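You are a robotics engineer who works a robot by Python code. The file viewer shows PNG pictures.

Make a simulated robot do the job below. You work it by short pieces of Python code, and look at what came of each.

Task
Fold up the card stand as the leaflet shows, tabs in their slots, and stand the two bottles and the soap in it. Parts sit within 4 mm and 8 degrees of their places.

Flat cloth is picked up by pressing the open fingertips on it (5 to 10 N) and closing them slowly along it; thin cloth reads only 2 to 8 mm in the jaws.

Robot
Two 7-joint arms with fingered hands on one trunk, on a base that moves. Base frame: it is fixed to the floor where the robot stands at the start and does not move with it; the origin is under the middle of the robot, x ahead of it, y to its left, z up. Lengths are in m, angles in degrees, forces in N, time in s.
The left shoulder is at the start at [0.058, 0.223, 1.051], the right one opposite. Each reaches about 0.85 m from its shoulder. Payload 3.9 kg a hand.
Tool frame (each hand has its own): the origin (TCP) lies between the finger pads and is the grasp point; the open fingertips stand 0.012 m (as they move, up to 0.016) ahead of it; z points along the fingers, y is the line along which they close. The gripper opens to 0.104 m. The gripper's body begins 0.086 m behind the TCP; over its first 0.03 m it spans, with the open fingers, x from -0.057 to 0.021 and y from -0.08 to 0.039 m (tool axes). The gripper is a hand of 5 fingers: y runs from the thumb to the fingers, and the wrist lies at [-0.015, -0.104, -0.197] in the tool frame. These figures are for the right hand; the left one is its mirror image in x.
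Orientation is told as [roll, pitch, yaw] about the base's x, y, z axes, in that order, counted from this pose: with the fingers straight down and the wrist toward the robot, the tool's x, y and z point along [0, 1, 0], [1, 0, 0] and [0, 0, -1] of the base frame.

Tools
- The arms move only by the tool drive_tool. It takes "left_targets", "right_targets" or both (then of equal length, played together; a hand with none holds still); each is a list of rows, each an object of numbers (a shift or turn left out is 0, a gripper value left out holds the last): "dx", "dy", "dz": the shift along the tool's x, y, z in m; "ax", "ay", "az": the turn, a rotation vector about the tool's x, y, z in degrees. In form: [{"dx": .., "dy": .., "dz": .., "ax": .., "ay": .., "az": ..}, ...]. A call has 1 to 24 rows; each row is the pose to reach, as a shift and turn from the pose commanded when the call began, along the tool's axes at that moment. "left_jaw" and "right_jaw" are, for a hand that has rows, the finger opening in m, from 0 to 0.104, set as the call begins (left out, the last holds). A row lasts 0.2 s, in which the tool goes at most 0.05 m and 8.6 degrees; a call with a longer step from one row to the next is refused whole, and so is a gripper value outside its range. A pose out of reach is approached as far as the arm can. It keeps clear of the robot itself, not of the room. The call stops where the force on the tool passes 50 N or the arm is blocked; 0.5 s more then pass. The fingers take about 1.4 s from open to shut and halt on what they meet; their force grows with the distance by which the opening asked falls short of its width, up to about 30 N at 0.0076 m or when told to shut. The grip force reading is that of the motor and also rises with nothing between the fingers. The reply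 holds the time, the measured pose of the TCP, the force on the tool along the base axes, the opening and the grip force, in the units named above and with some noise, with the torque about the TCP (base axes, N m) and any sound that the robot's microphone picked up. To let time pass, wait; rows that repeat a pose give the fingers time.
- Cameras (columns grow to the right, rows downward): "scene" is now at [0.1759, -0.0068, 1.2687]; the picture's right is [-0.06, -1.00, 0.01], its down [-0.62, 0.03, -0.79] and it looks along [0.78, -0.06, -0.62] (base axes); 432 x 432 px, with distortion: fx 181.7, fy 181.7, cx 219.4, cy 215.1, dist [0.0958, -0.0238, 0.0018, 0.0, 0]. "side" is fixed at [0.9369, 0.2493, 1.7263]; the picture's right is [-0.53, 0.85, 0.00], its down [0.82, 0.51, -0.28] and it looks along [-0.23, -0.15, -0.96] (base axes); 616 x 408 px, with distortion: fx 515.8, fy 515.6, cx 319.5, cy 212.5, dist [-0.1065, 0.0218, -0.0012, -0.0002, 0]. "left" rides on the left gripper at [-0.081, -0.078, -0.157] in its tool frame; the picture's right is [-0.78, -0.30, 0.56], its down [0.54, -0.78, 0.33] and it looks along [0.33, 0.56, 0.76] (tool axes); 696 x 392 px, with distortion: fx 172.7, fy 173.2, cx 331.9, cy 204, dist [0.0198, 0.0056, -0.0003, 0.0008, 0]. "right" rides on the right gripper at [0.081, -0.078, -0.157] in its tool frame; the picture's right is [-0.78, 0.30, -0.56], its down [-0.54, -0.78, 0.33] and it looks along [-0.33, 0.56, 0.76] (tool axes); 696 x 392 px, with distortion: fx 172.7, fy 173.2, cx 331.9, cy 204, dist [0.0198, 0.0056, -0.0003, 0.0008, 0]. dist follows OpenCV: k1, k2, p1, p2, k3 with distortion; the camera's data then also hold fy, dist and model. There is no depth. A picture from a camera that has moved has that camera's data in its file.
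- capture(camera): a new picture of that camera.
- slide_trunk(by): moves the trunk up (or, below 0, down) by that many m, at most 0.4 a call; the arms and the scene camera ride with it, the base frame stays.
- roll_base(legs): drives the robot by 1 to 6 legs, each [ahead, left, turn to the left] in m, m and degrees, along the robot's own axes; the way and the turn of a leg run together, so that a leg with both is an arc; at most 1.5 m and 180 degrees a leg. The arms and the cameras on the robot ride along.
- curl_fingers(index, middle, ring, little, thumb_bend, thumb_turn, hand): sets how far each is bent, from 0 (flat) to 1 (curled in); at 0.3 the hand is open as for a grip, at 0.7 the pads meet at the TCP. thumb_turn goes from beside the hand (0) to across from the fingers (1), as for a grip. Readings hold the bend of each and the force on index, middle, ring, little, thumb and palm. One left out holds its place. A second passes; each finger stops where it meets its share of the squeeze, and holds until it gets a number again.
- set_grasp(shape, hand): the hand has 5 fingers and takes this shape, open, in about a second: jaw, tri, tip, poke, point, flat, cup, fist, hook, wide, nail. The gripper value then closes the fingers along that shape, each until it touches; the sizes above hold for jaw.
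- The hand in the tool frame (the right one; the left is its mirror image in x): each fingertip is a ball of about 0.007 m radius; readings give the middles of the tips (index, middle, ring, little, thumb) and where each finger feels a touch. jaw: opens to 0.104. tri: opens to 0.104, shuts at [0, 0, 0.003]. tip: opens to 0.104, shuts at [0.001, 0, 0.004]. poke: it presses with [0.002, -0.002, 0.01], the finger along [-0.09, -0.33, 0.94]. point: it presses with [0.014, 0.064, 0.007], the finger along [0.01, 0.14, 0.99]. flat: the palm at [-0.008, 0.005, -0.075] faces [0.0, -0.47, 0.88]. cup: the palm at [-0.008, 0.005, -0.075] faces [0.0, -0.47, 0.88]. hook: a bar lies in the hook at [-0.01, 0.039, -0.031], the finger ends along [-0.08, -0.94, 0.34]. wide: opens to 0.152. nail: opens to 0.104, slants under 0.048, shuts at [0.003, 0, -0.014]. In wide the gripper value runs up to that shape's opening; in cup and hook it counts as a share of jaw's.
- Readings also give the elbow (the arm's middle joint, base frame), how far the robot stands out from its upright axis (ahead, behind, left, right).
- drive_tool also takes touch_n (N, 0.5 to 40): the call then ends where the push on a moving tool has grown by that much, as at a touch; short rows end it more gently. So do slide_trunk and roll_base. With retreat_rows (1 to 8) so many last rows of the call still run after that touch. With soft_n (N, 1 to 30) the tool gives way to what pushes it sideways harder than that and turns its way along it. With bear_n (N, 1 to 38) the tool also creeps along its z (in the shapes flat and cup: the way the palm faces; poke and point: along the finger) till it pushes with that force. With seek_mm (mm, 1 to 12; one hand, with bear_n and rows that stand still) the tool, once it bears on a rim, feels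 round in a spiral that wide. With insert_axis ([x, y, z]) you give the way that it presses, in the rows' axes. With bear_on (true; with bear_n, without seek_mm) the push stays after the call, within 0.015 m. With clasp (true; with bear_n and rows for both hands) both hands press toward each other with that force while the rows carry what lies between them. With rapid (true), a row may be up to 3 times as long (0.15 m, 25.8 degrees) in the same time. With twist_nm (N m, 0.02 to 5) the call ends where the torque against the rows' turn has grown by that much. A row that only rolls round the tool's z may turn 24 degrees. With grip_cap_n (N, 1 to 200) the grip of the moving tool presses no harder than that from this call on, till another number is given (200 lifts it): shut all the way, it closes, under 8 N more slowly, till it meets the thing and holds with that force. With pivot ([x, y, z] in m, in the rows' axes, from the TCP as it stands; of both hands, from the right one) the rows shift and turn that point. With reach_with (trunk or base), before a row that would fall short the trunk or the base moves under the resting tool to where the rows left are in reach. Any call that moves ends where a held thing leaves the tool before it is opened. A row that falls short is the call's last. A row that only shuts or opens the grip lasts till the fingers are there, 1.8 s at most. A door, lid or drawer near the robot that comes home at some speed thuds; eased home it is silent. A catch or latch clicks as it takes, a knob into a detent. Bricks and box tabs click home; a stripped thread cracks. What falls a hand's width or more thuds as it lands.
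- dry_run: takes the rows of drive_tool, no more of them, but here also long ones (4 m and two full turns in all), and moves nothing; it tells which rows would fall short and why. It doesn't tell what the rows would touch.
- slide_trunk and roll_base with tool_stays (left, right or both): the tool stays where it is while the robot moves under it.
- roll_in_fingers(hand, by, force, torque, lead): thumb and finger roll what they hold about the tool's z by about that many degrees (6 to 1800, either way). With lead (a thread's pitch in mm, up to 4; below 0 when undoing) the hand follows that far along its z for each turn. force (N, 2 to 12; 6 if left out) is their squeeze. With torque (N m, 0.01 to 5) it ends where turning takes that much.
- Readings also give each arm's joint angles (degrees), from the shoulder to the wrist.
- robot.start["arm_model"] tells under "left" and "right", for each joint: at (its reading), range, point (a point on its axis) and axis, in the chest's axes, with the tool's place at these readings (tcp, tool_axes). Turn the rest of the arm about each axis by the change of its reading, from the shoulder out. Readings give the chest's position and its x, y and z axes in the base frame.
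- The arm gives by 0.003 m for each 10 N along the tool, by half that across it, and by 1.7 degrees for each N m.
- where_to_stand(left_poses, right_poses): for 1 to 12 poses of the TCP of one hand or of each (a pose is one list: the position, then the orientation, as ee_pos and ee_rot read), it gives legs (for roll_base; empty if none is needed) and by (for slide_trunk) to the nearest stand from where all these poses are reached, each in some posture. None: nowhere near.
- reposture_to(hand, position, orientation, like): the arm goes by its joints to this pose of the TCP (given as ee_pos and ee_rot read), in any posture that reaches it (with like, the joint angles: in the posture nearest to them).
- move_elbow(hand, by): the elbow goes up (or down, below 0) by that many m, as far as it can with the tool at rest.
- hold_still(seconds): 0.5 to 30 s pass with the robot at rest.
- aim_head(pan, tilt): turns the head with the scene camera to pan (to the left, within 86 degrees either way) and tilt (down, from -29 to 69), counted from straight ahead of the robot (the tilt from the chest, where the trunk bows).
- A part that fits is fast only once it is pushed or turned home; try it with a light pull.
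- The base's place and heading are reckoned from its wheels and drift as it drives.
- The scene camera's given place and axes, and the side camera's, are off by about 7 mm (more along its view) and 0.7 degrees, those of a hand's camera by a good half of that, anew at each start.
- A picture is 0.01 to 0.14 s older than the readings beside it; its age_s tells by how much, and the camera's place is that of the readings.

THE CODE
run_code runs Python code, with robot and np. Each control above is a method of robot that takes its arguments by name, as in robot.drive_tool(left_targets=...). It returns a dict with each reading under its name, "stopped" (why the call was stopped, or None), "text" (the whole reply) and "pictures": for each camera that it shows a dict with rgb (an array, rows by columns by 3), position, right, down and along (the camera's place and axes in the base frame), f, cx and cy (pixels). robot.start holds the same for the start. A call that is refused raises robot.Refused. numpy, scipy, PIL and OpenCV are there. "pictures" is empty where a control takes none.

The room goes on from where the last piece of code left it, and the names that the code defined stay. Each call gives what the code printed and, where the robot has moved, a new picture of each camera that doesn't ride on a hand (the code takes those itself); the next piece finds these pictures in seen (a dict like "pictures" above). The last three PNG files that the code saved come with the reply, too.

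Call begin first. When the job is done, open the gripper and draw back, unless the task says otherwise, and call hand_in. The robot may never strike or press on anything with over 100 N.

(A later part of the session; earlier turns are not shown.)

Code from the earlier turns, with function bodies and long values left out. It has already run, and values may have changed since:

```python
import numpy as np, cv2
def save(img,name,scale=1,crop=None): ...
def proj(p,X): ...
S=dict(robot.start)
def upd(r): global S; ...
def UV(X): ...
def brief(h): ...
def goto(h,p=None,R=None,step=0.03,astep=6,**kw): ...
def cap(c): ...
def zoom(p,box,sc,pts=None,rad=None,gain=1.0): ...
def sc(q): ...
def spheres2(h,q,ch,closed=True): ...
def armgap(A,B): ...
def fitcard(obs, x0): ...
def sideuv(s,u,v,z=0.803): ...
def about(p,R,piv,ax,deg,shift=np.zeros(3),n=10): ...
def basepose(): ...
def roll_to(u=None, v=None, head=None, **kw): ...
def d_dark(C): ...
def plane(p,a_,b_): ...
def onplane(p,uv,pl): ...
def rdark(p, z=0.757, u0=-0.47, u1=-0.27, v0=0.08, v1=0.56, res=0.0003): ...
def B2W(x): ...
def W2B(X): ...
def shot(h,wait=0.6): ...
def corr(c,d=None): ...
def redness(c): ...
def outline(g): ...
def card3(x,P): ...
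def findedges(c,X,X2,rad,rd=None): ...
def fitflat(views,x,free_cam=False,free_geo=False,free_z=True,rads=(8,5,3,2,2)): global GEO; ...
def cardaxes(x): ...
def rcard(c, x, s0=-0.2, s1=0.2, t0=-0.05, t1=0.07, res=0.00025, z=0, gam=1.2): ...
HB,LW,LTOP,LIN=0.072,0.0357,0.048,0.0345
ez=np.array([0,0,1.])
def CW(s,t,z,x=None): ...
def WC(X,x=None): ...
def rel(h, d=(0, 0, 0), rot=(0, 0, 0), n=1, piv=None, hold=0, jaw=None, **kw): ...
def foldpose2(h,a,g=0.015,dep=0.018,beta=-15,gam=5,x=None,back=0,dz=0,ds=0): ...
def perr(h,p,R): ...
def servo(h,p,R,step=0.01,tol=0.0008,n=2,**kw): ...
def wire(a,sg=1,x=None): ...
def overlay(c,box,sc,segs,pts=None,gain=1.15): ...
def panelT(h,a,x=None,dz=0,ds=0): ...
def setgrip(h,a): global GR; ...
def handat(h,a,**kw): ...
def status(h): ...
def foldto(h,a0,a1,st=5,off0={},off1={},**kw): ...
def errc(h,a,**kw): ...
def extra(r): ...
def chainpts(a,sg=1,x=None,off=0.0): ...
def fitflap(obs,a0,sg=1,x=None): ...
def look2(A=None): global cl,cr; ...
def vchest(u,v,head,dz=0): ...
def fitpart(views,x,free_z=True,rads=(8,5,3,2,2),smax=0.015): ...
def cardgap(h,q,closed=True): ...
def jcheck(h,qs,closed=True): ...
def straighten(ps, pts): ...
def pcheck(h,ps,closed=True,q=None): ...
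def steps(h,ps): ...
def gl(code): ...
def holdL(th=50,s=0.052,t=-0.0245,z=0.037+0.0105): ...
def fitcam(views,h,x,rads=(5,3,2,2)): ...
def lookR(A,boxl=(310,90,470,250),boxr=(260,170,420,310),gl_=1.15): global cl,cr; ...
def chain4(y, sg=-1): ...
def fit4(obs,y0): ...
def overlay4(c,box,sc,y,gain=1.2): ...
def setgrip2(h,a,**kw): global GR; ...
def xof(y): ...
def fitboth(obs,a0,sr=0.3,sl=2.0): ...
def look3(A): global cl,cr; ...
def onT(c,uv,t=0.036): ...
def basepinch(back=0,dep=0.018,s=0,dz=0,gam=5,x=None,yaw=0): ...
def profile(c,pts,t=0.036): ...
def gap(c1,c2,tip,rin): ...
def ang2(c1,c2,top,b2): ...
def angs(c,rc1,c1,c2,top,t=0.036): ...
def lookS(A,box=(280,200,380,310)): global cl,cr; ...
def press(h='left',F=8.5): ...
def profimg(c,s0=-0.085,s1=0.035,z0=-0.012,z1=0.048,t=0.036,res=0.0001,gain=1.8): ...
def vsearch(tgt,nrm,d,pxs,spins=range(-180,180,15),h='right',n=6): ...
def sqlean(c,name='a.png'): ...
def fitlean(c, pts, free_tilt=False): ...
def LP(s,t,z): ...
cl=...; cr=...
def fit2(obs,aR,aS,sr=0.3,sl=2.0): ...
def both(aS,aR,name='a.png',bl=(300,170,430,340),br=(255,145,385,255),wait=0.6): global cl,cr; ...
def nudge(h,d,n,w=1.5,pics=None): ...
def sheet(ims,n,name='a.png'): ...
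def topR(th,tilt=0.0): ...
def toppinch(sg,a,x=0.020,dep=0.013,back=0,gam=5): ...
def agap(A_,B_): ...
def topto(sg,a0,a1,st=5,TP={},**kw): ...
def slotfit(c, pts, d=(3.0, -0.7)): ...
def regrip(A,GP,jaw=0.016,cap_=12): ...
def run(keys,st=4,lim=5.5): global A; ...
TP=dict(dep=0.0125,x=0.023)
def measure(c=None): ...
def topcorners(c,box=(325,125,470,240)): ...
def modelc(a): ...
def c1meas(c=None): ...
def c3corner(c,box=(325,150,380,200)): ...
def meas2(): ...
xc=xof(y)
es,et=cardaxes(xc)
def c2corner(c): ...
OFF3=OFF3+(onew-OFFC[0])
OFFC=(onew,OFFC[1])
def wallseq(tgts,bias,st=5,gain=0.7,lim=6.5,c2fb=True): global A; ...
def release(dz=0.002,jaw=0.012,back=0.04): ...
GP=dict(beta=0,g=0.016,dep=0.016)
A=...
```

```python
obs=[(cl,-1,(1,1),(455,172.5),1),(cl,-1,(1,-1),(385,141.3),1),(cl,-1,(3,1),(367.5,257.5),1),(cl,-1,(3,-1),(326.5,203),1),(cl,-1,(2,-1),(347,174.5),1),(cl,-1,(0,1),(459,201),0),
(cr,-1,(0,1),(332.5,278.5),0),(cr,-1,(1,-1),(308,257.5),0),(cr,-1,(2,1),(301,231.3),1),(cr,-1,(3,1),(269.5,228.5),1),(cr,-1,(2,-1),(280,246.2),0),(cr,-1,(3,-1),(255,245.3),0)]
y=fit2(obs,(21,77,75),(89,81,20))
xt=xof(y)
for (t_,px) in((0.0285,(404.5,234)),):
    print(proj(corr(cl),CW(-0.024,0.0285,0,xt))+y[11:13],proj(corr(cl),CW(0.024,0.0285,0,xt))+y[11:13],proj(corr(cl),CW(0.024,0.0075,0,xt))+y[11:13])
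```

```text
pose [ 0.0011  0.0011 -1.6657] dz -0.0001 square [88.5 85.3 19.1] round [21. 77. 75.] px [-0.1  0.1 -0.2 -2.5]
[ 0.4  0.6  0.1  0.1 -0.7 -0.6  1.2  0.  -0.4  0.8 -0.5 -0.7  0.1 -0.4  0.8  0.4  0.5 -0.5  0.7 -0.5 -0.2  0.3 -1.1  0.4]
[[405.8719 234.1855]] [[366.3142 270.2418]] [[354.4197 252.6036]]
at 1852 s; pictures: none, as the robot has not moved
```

```python
xc=xof(y);es,et=cardaxes(xc)
CL0=cl;XC0=xc.copy()
onew=c2corner(cl)-proj(corr(CL0),chainpts((88.5,85,90),-1,XC0,0.001)[(1,-1)])[0];print(onew,OFFC[0]);OFF3=OFF3+onew-OFFC[0];OFFC=(onew,OFFC[1])
print(c1meas(),c1meas())
A=(88.5,85.3,19)
r=goto('right',*toppinch(-1,A,back=0.035,**TP),step=0.01,jaw=0.014)
r=goto('right',*toppinch(-1,A,**TP),step=0.006,touch_n=3.5);print(r['stopped'])
servo('right',*toppinch(-1,A,**TP),step=0.004)
both(A,(21,77,75),bl=(310,120,480,300),br=(235,190,375,310));print(c1meas())
```

```text
[-0.8958 -0.9802] [-1.1809  1.195 ]
(88.6, 0.2) (88.4, 0.1)
None
servo right [0.001 0.64 ]
t 1858.2 FL [0.25 0.11 9.03] FR [ 0.33 -0.28  0.17] R tcp [-0.0497  0.0258  0.0361] []
(88.6, 0.2)
at 1858 s; pictures: scene, side, a.png
```

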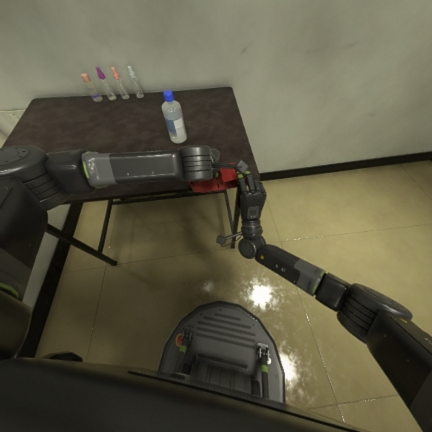

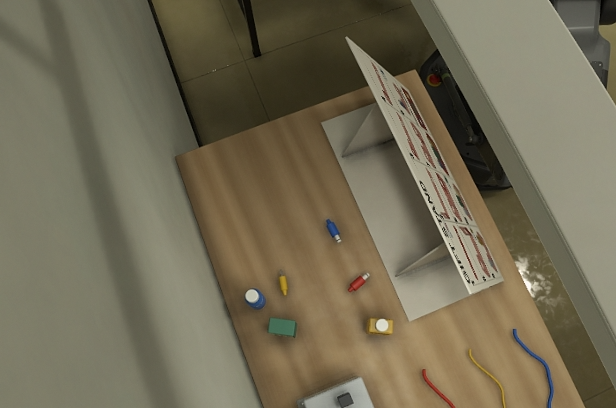

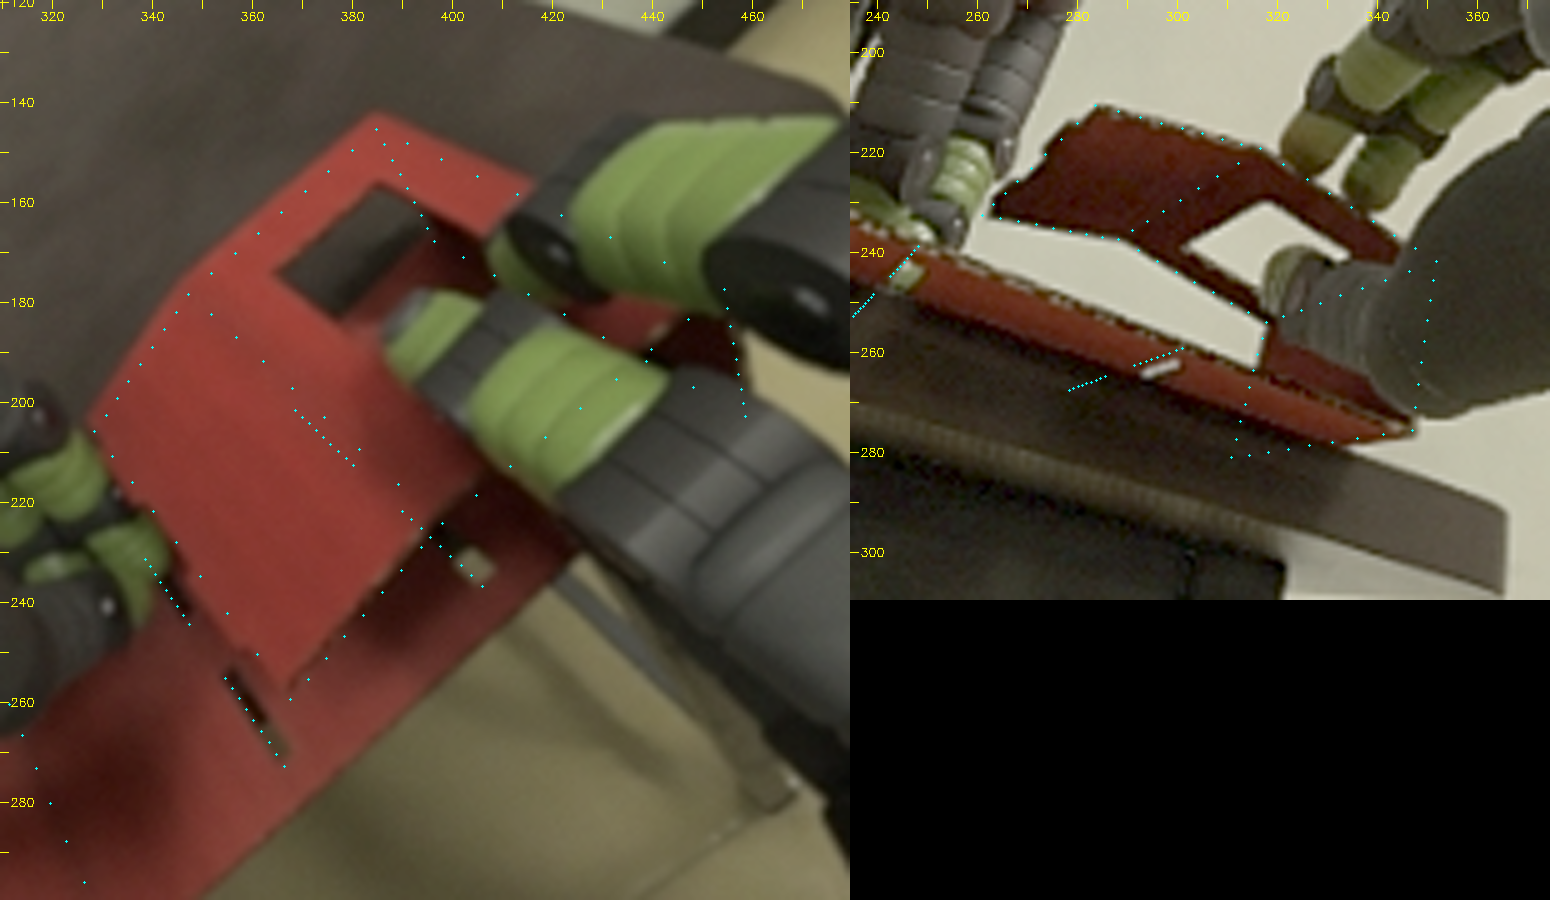

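```python
r=rel('right',(0,0,0),n=1,hold=2,jaw=0.0,grip_cap_n=12);extra(r)
upd(robot.hold_still(seconds=0.5));print(c1meas(),S['right_mean force'])
a0=(88.5,85.3)
def c2step(sm,tc1=86.5):
    global a0,bias1
    c1=tc1+bias1;a1=(round(c1,1),round(sm-c1,1));r=topto(-1,a0,a1,5,TP);a0=a1
    m=c1meas();print('   c1',m)
    if m[1]<1.5:bias1+=np.clip(0.7*(tc1-m[0]),-3.5,3.5)
    return r
bias1=0
for sm in(184,193,201):c2step(sm)
both((86.5,201-86.5,5),(21,77,75),bl=(310,120,480,300),br=(235,170,375,310))
```

```text
[]
(88.3, 0.2) [-0.24, -0.76, -0.14]
(86.5, 97.5) err [-0.0012  0.001   0.0001] FR [ 0.1 -0.9 -0.3] FL [0.3 0.4 8.9] [  44.   16.  -78.   72. -112.  -70.  139.] []
   c1 (84.7, 0.5)
(np.float64(87.8), np.float64(105.2)) err [ 0.0003  0.0001 -0.0003] FR [ 0.1  0.2 -0.4] FL [0.1 0.3 8.6] [  46.   18.  -80.   73. -115.  -67.  135.] []
   c1 (89.0, 0.3)
(np.float64(86.0), np.float64(115.0)) err [ 0.0009  0.0012 -0.0013] FR [ 0.4  0.1 -0.1] FL [-0.   0.1  8.9] [  48.   21.  -81.   74. -117.  -64.  131.] []
   c1 (87.0, 0.4)
t 1866.4 FL [ 0.49 -0.17  8.72] FR [0.45 0.45 0.14] R tcp [-0.0522  0.0277  0.0249] []
at 1866 s; pictures: scene, side, a.png
```

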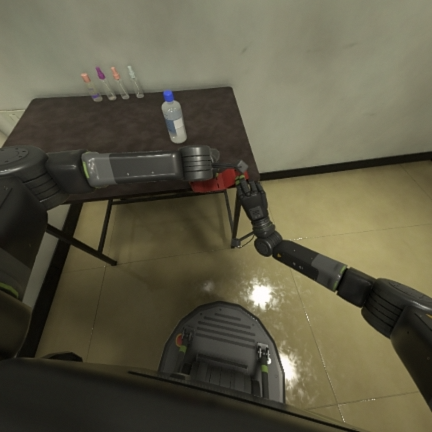

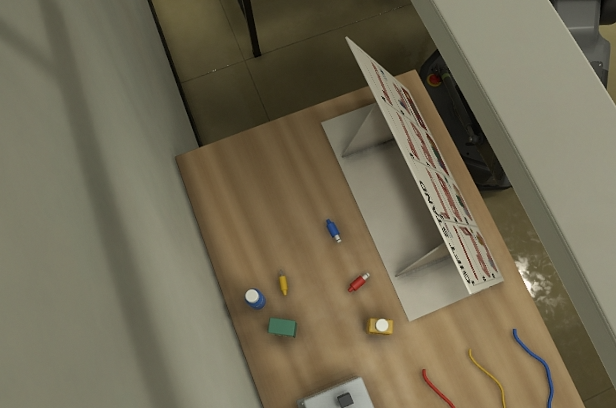

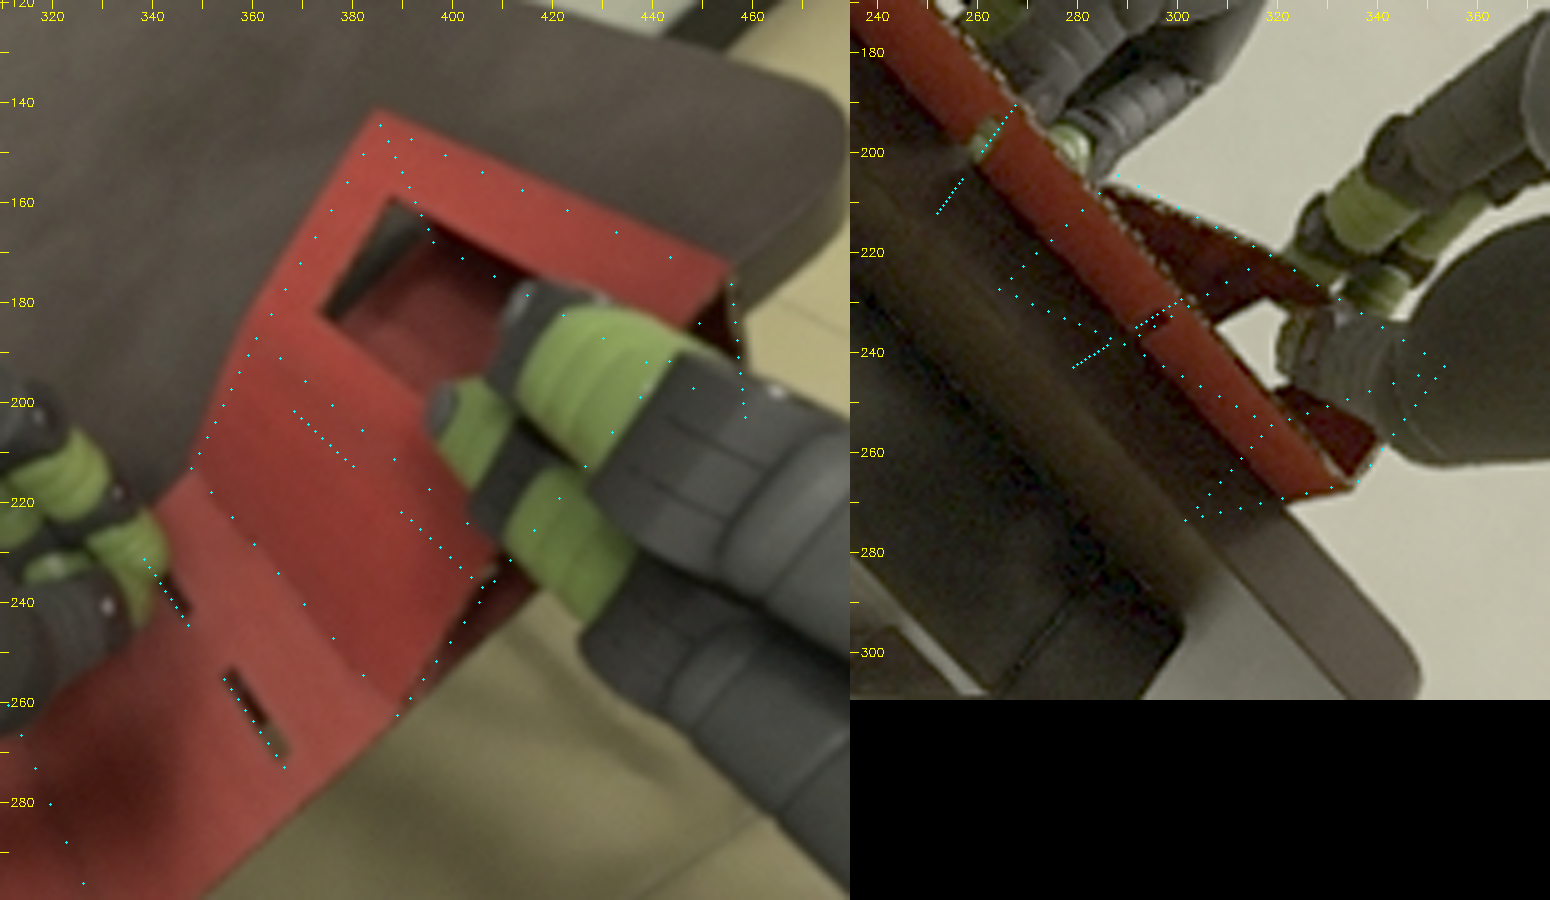

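```python
for sm in(207,211):c2step(sm)
both((86.5,211-86.5,-15),(21,77,75),bl=(310,120,480,300),br=(235,150,375,290))
```

```text
(np.float64(85.7), np.float64(121.3)) err [ 0.0012 -0.0005  0.0014] FR [0.4 1.1 0.2] FL [-0.2 -0.7  8.5] [  50.   23.  -83.   75. -119.  -61.  129.] []
   c1 (86.5, 0.2)
(np.float64(85.7), np.float64(125.3)) err [-0.0024 -0.0008 -0.0002] FR [0.2 0.  0.1] FL [-0.1 -0.7  8.7] [  50.   24.  -83.   76. -120.  -59.  127.] []
   c1 (83.7, 0.4)
t 1870.6 FL [-0.22 -0.67  8.85] FR [ 0.28 -0.05  0.28] R tcp [-0.0575  0.0257  0.0224] []
at 1871 s; pictures: scene, side, a.png
```

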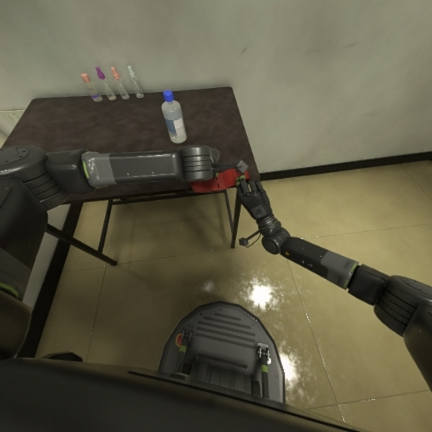

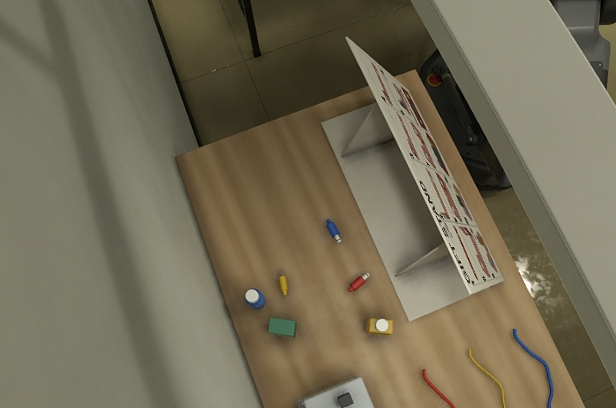

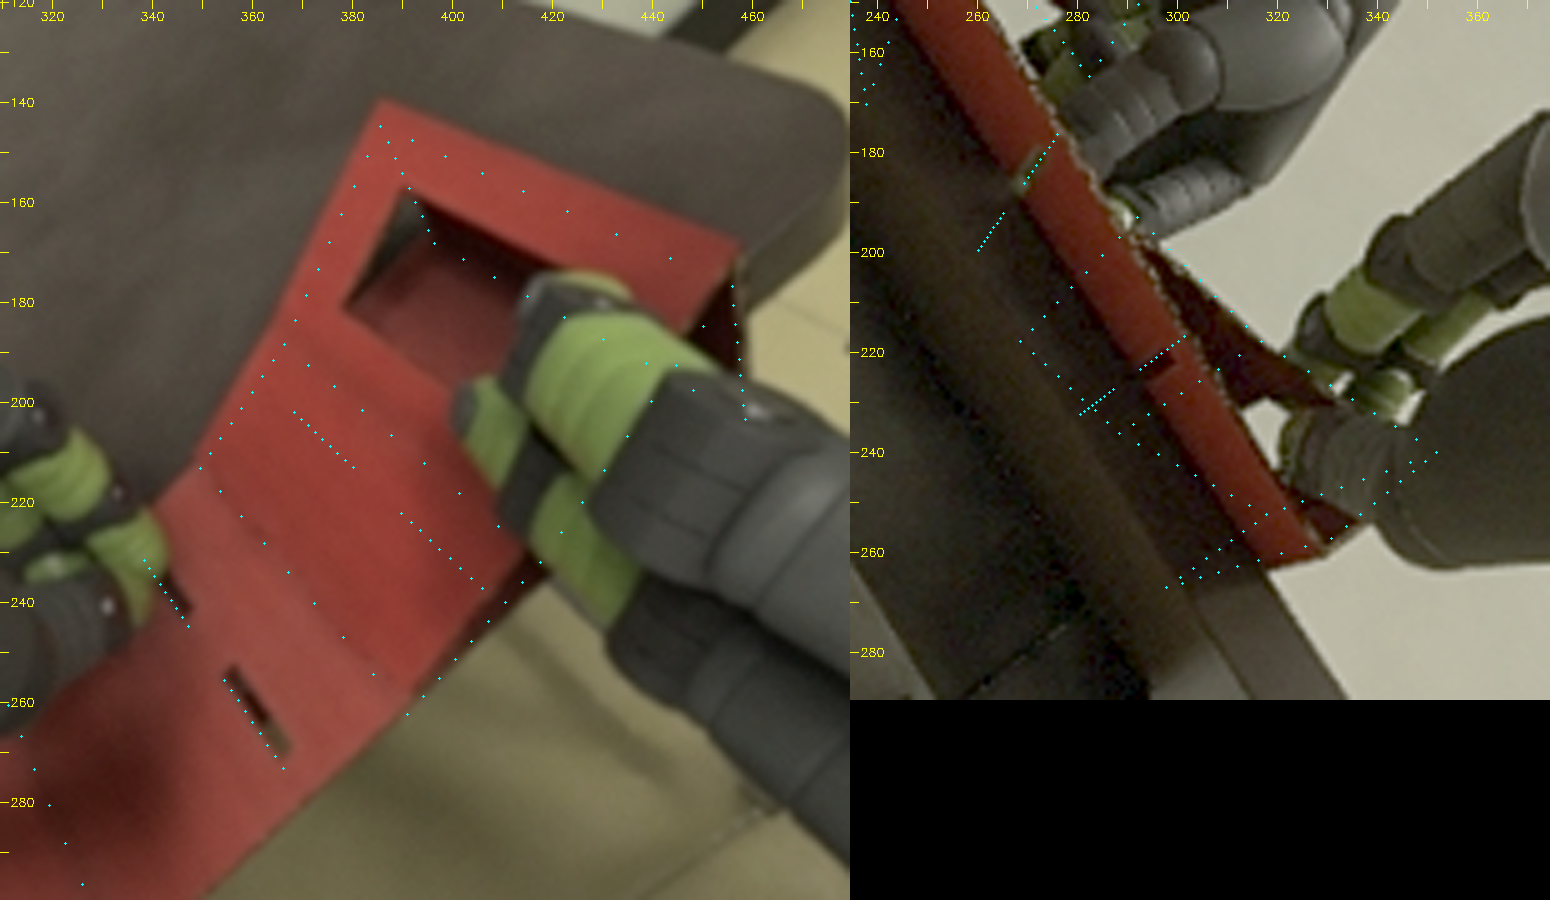

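```python
save(zoom(cl,(330,125,470,270),7,gain=1.3),'b.png')
def holepts(a,x=None):
    ph=np.radians(np.cumsum(a[:2]));d=[np.array([np.cos(v),np.sin(v)]) for v in ph];n=np.array([np.sin(ph[1]),-np.cos(ph[1])]);o={}
    for i,xx in enumerate((0.024-0.01275,0.024+0.01275)):
        q=np.array([HB,-0.001])+LW*d[0]+xx*d[1]+0.001*n
        for t_ in(1,-1):o[(i,t_)]=CW(-q[0],t_*0.02085,q[1],XC0)
    return o
for a in((88.5,85.3),(83.7,120),(83.7,124),(83.7,128)):
    h=holepts(a);print(a,[(k,(proj(corr(CL0),v)[0]+OFFC[0]).round(1).tolist()) for k,v in h.items()],(proj(corr(CL0),chainpts(a+(0,),-1,XC0,0.001)[(2,-1)])[0]+OFF3).round(1))
```

```text
(88.5, 85.3) [((0, 1), [421.4, 176.9]), ((0, -1), [384.6, 156.9]), ((1, 1), [394.2, 199.9]), ((1, -1), [363.1, 175.7])] [347.5 175.5]
(83.7, 120) [((0, 1), [426.8, 178.1]), ((0, -1), [389.7, 158.3]), ((1, 1), [407.2, 206.0]), ((1, -1), [375.9, 182.4])] [363.7 183.9]
(83.7, 124) [((0, 1), [427.3, 178.3]), ((0, -1), [390.2, 158.6]), ((1, 1), [409.0, 206.3]), ((1, -1), [377.6, 182.9])] [365.9 184.4]
(83.7, 128) [((0, 1), [427.8, 178.5]), ((0, -1), [390.8, 158.8]), ((1, 1), [410.9, 206.5]), ((1, -1), [379.4, 183.2])] [368.2 184.7]
at 1871 s; pictures: b.png
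```

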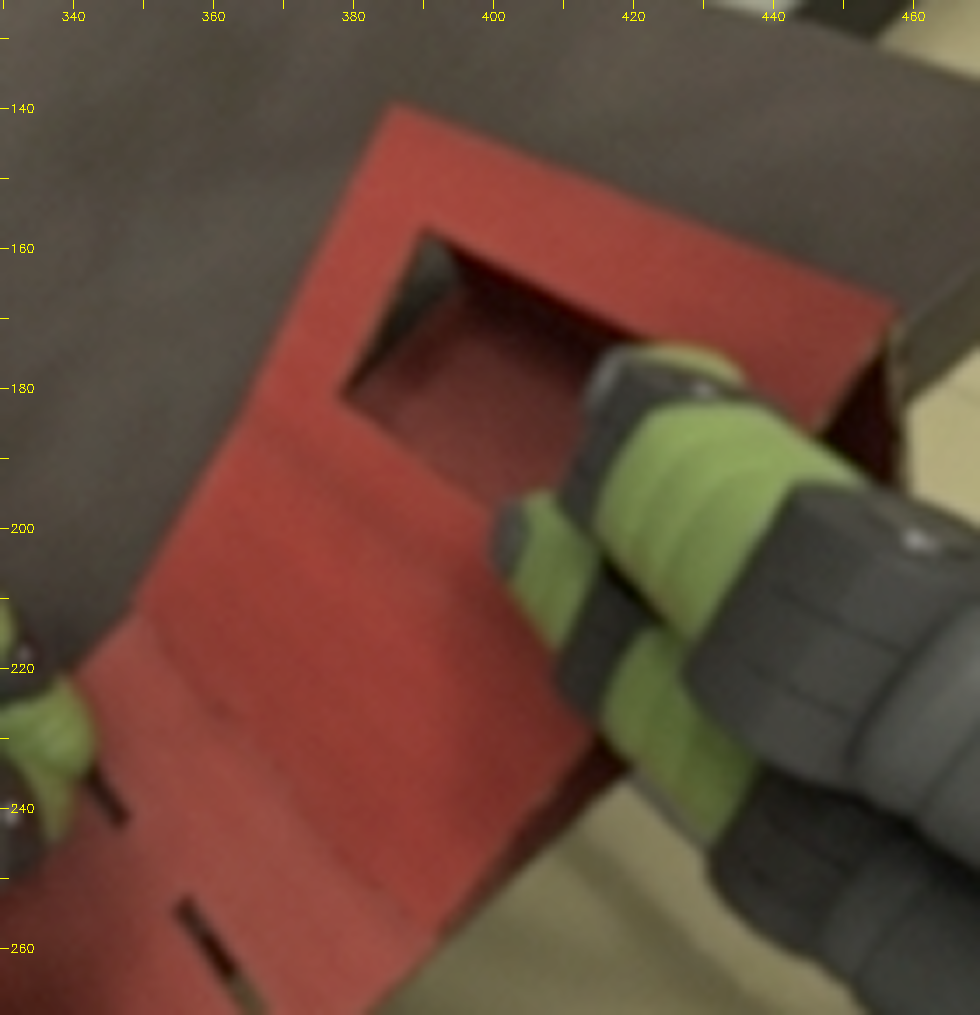

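```python
c2step(214)
c=cap('left');save(zoom(c,(330,125,470,270),7,gain=1.3),'b.png')
for sm in(206,196,184):c2step(sm,tc1=88)
r=rel('right',(0,0,0),n=1,hold=3,jaw=0.014);extra(r)
both((89,93,0),(21,77,75),bl=(310,120,480,300),br=(235,170,375,310));print(c1meas())
```

```text
(np.float64(87.6), np.float64(126.4)) err [-0.0006 -0.0006  0.0002] FR [ 0.2 -0.2  0.3] FL [-0.1 -0.5  8.8] [  51.   24.  -84.   76. -121.  -58.  126.] []
   c1 (88.5, 0.1)
(np.float64(87.7), np.float64(118.3)) err [ 0.0008  0.0005 -0.0001] FR [ 0.1 -0.8 -0.2] FL [ 0.3 -0.2  8.7] [  49.   22.  -82.   75. -119.  -62.  129.] []
   c1 (90.0, 0.3)
(np.float64(86.3), np.float64(109.7)) err [ 0.     -0.0003  0.0008] FR [0.1 0.5 0.2] FL [-0.1 -0.2  8.6] [  47.   19.  -80.   74. -116.  -66.  133.] []
   c1 (87.9, 0.1)
(np.float64(86.4), np.float64(97.6)) err [ 0.      0.0004 -0.0017] FR [ 0.3 -1.   0.2] FL [0.  0.1 9. ] [  45.   16.  -78.   72. -112.  -70.  139.] []
   c1 (87.6, 0.1)
[]
t 1880.6 FL [-0.14  0.16  8.69] FR [-0.21 -0.01 -0.17] R tcp [-0.0513  0.0272  0.0313] []
(87.9, 0.1)
at 1881 s; pictures: scene, side, b.png, a.png
```

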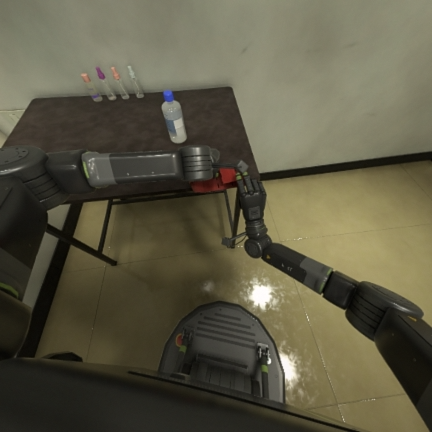

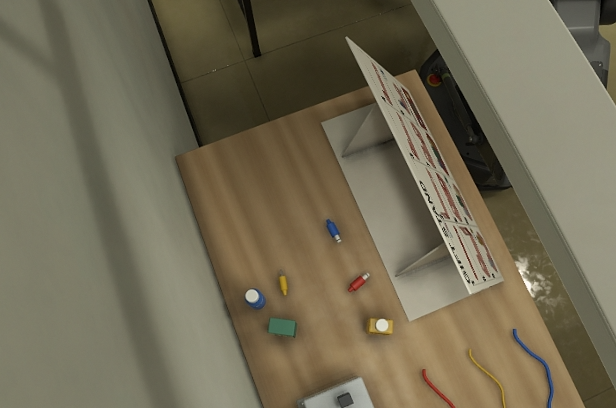

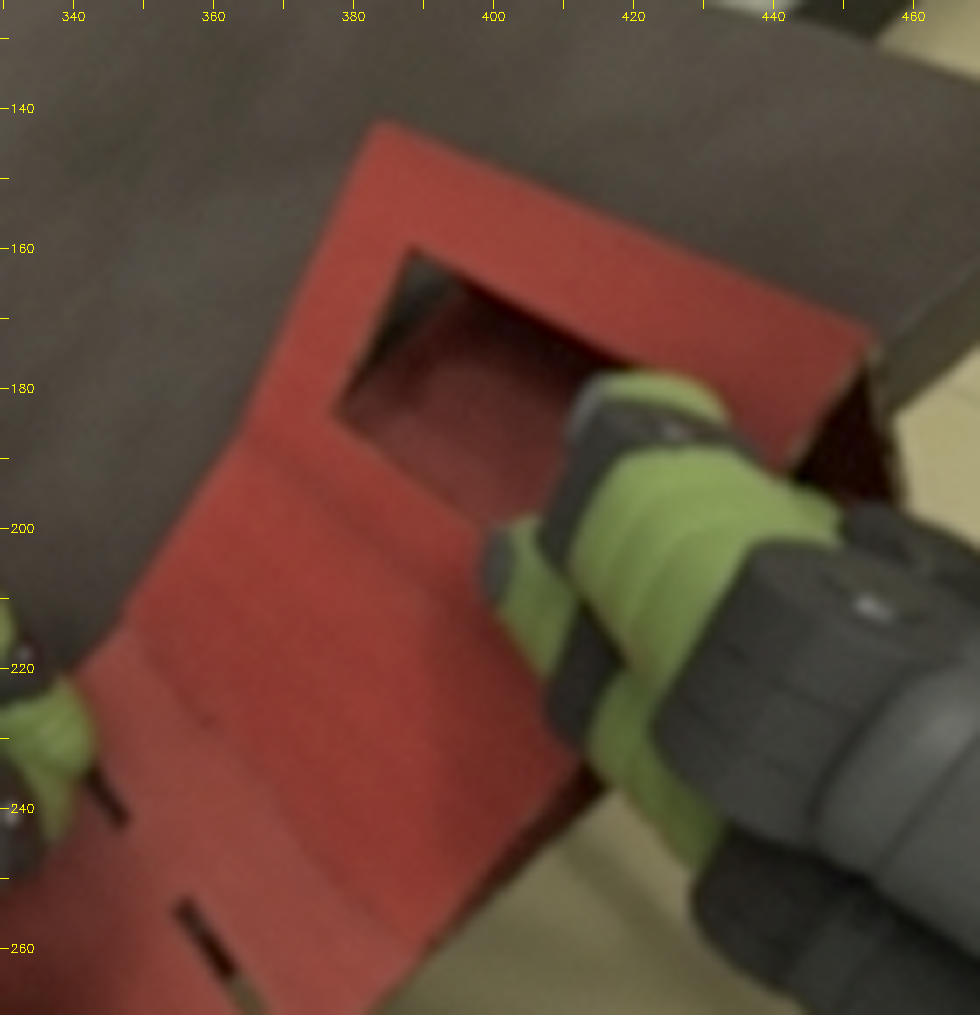

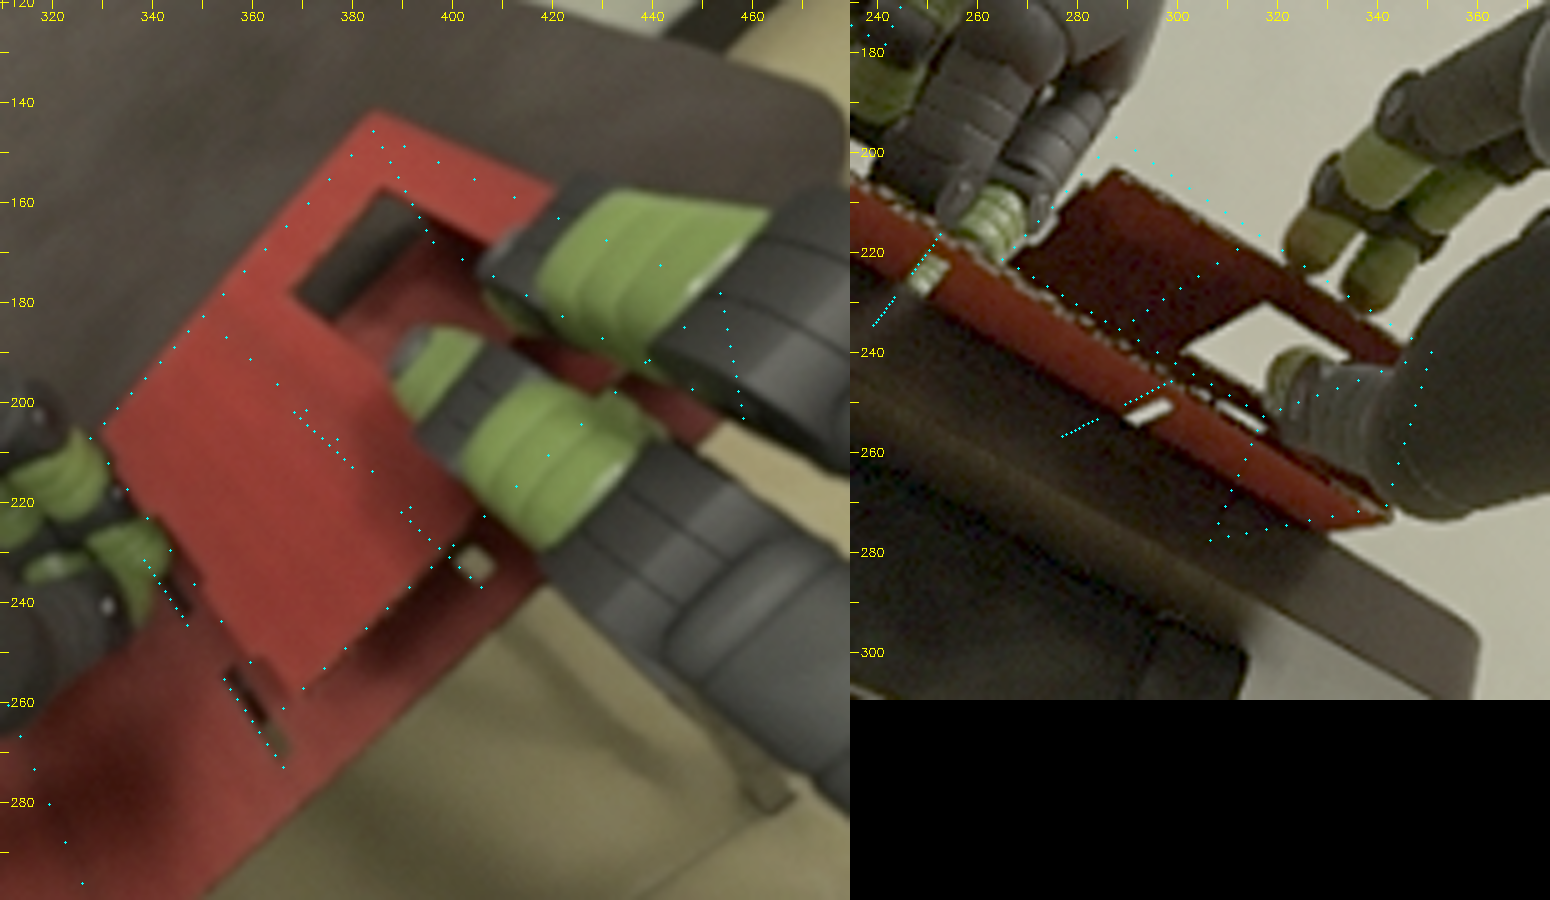

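```python
r=rel('right',0.036*et,n=4)
both((88,95,4),(21,77,75),bl=(310,120,480,300),br=(235,170,375,310));print(c1meas())
save(zoom(cl,(300,110,480,300),6,gain=1.3),'b.png')
save(zoom(cr,(230,170,400,310),7,gain=1.9),'c.png')
```

```text
t 1882.4 FL [ 0.06 -0.15  9.2 ] FR [0.19 0.1  0.19] R tcp [-0.0502  0.0628  0.0329] []
(88.0, 0.0)
at 1882 s; pictures: scene, side, a.png, b.png, c.png
```

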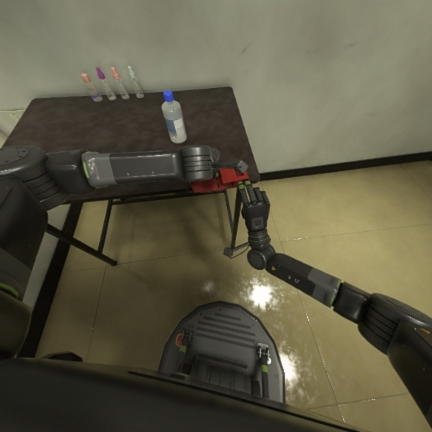

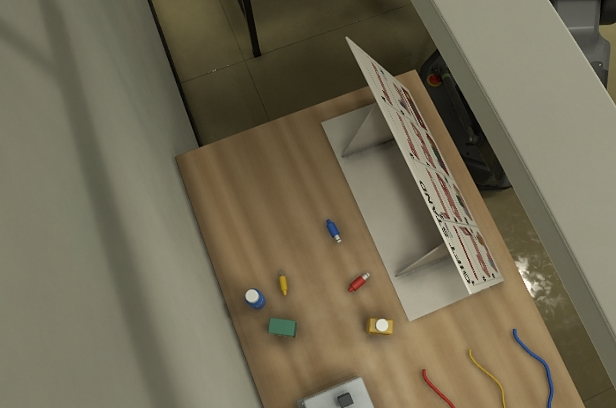

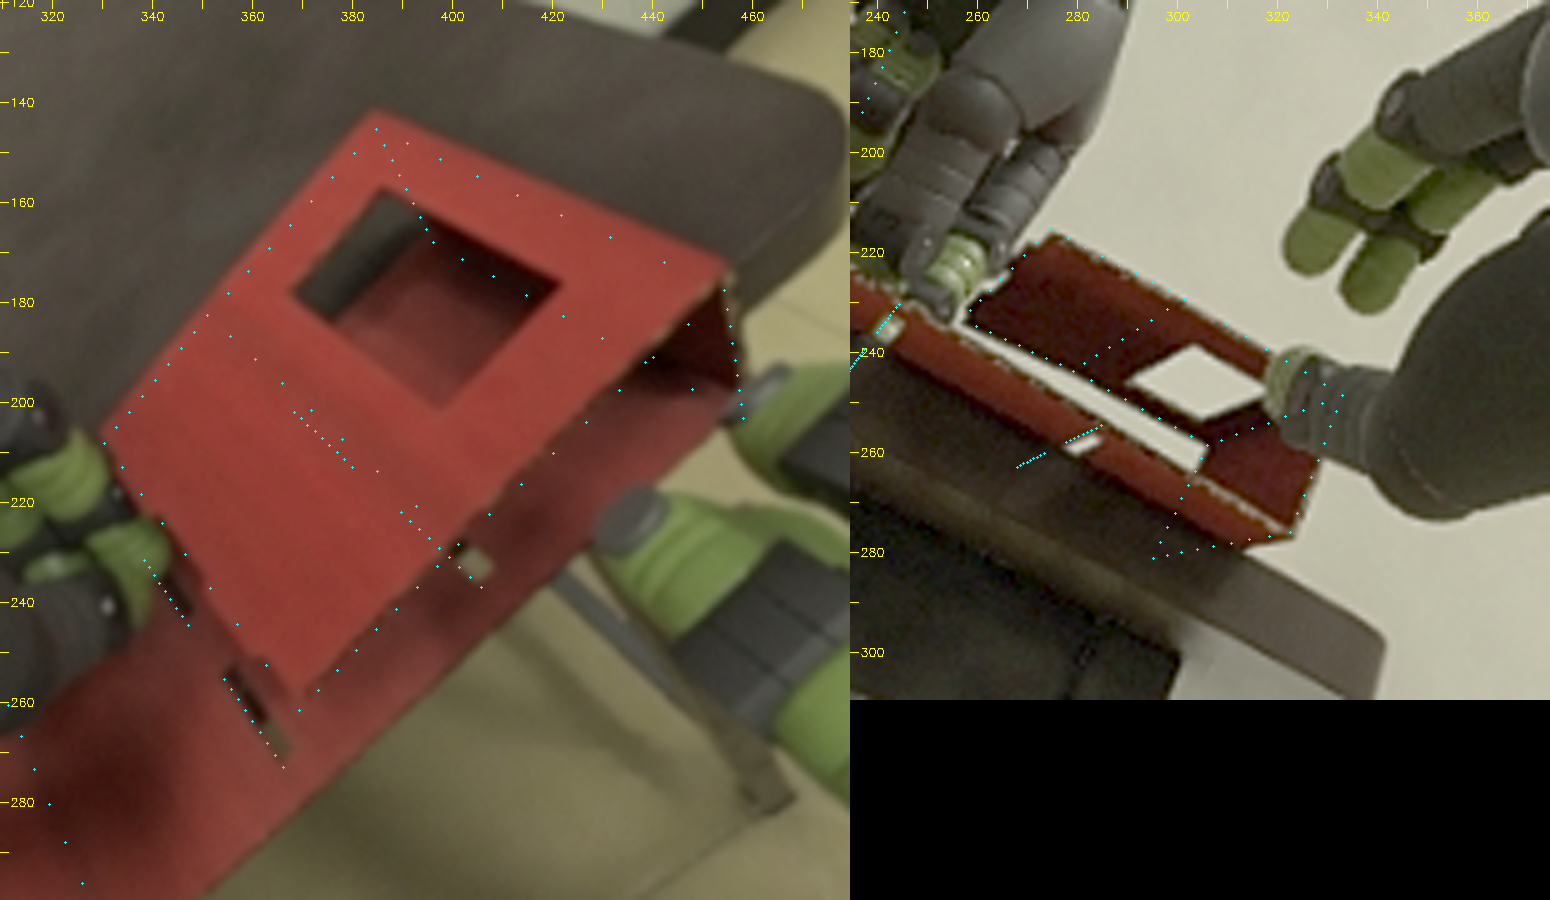

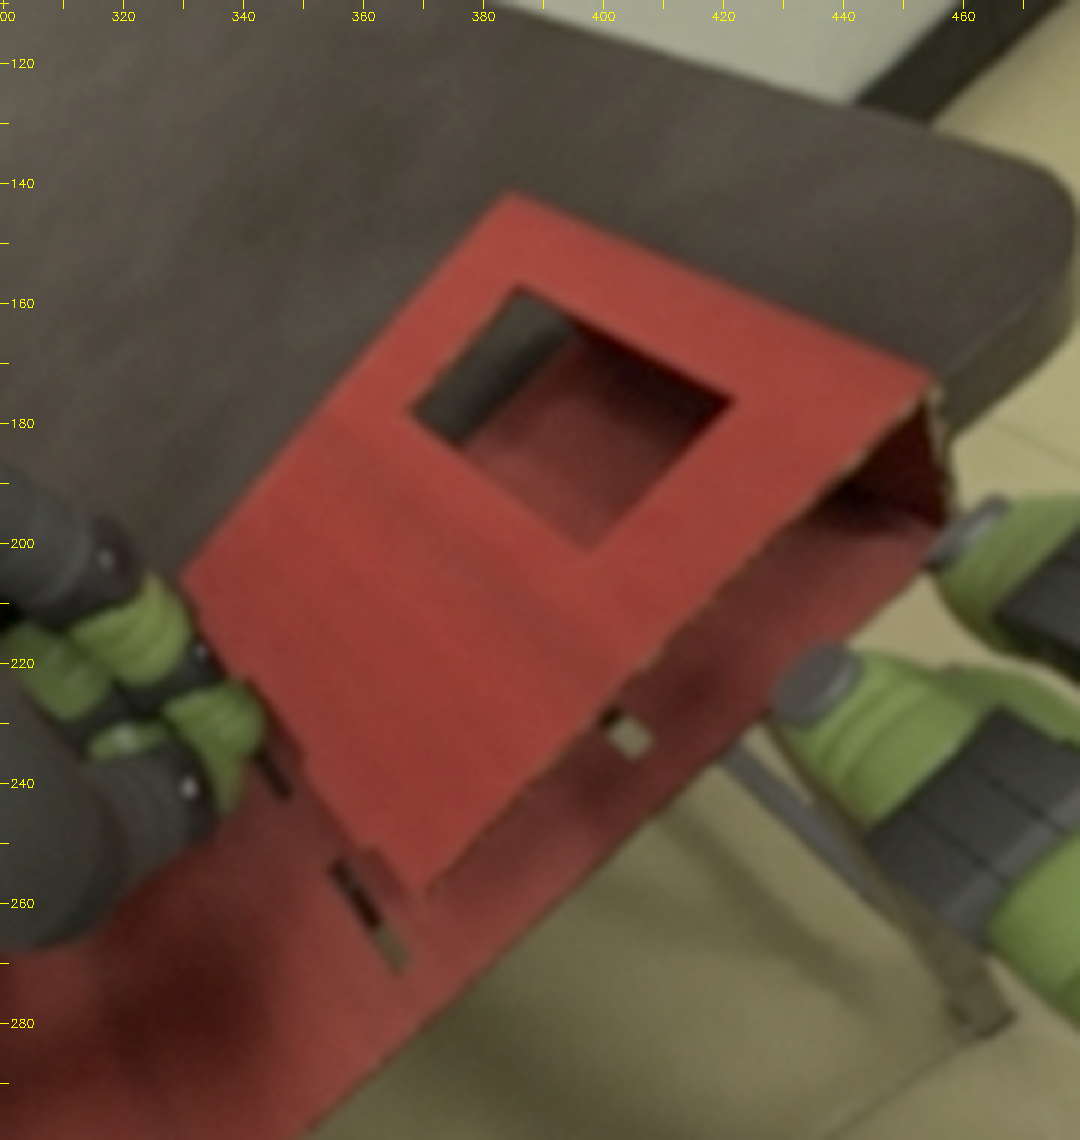

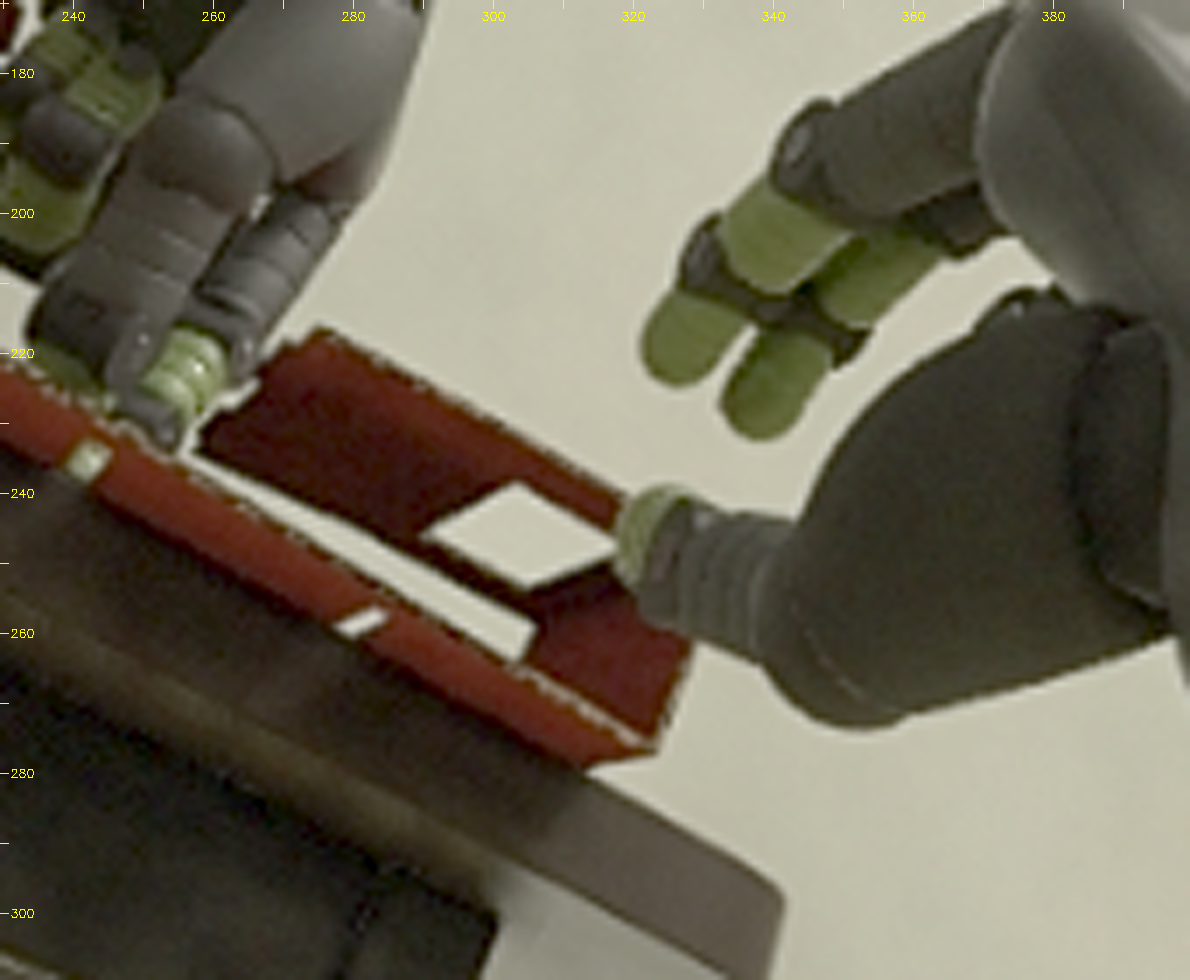

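```python
A=(88,95,4);GP=dict(beta=0,g=0.0195,dep=0.013)
print(WC(foldpose2('right',A,**GP)[0]).round(4))
r=goto('right',*foldpose2('right',A,back=0.035,**GP),step=0.012,jaw=0.010)
r=goto('right',*foldpose2('right',A,back=0.018,**GP),step=0.006)
servo('right',*foldpose2('right',A,back=0.018,**GP),step=0.004)
both(A,(21,77,75),bl=(310,120,480,300),br=(235,170,375,310));print(c1meas())
```

```text
[-0.006   0.026   0.0295]
servo right [0.0006 0.2488]
t 1886.2 FL [-0.17 -0.36  8.88] FR [ 0.19 -0.36 -0.15] R tcp [-0.006   0.0437  0.03  ] []
(87.9, 0.0)
at 1886 s; pictures: scene, side, a.png
```

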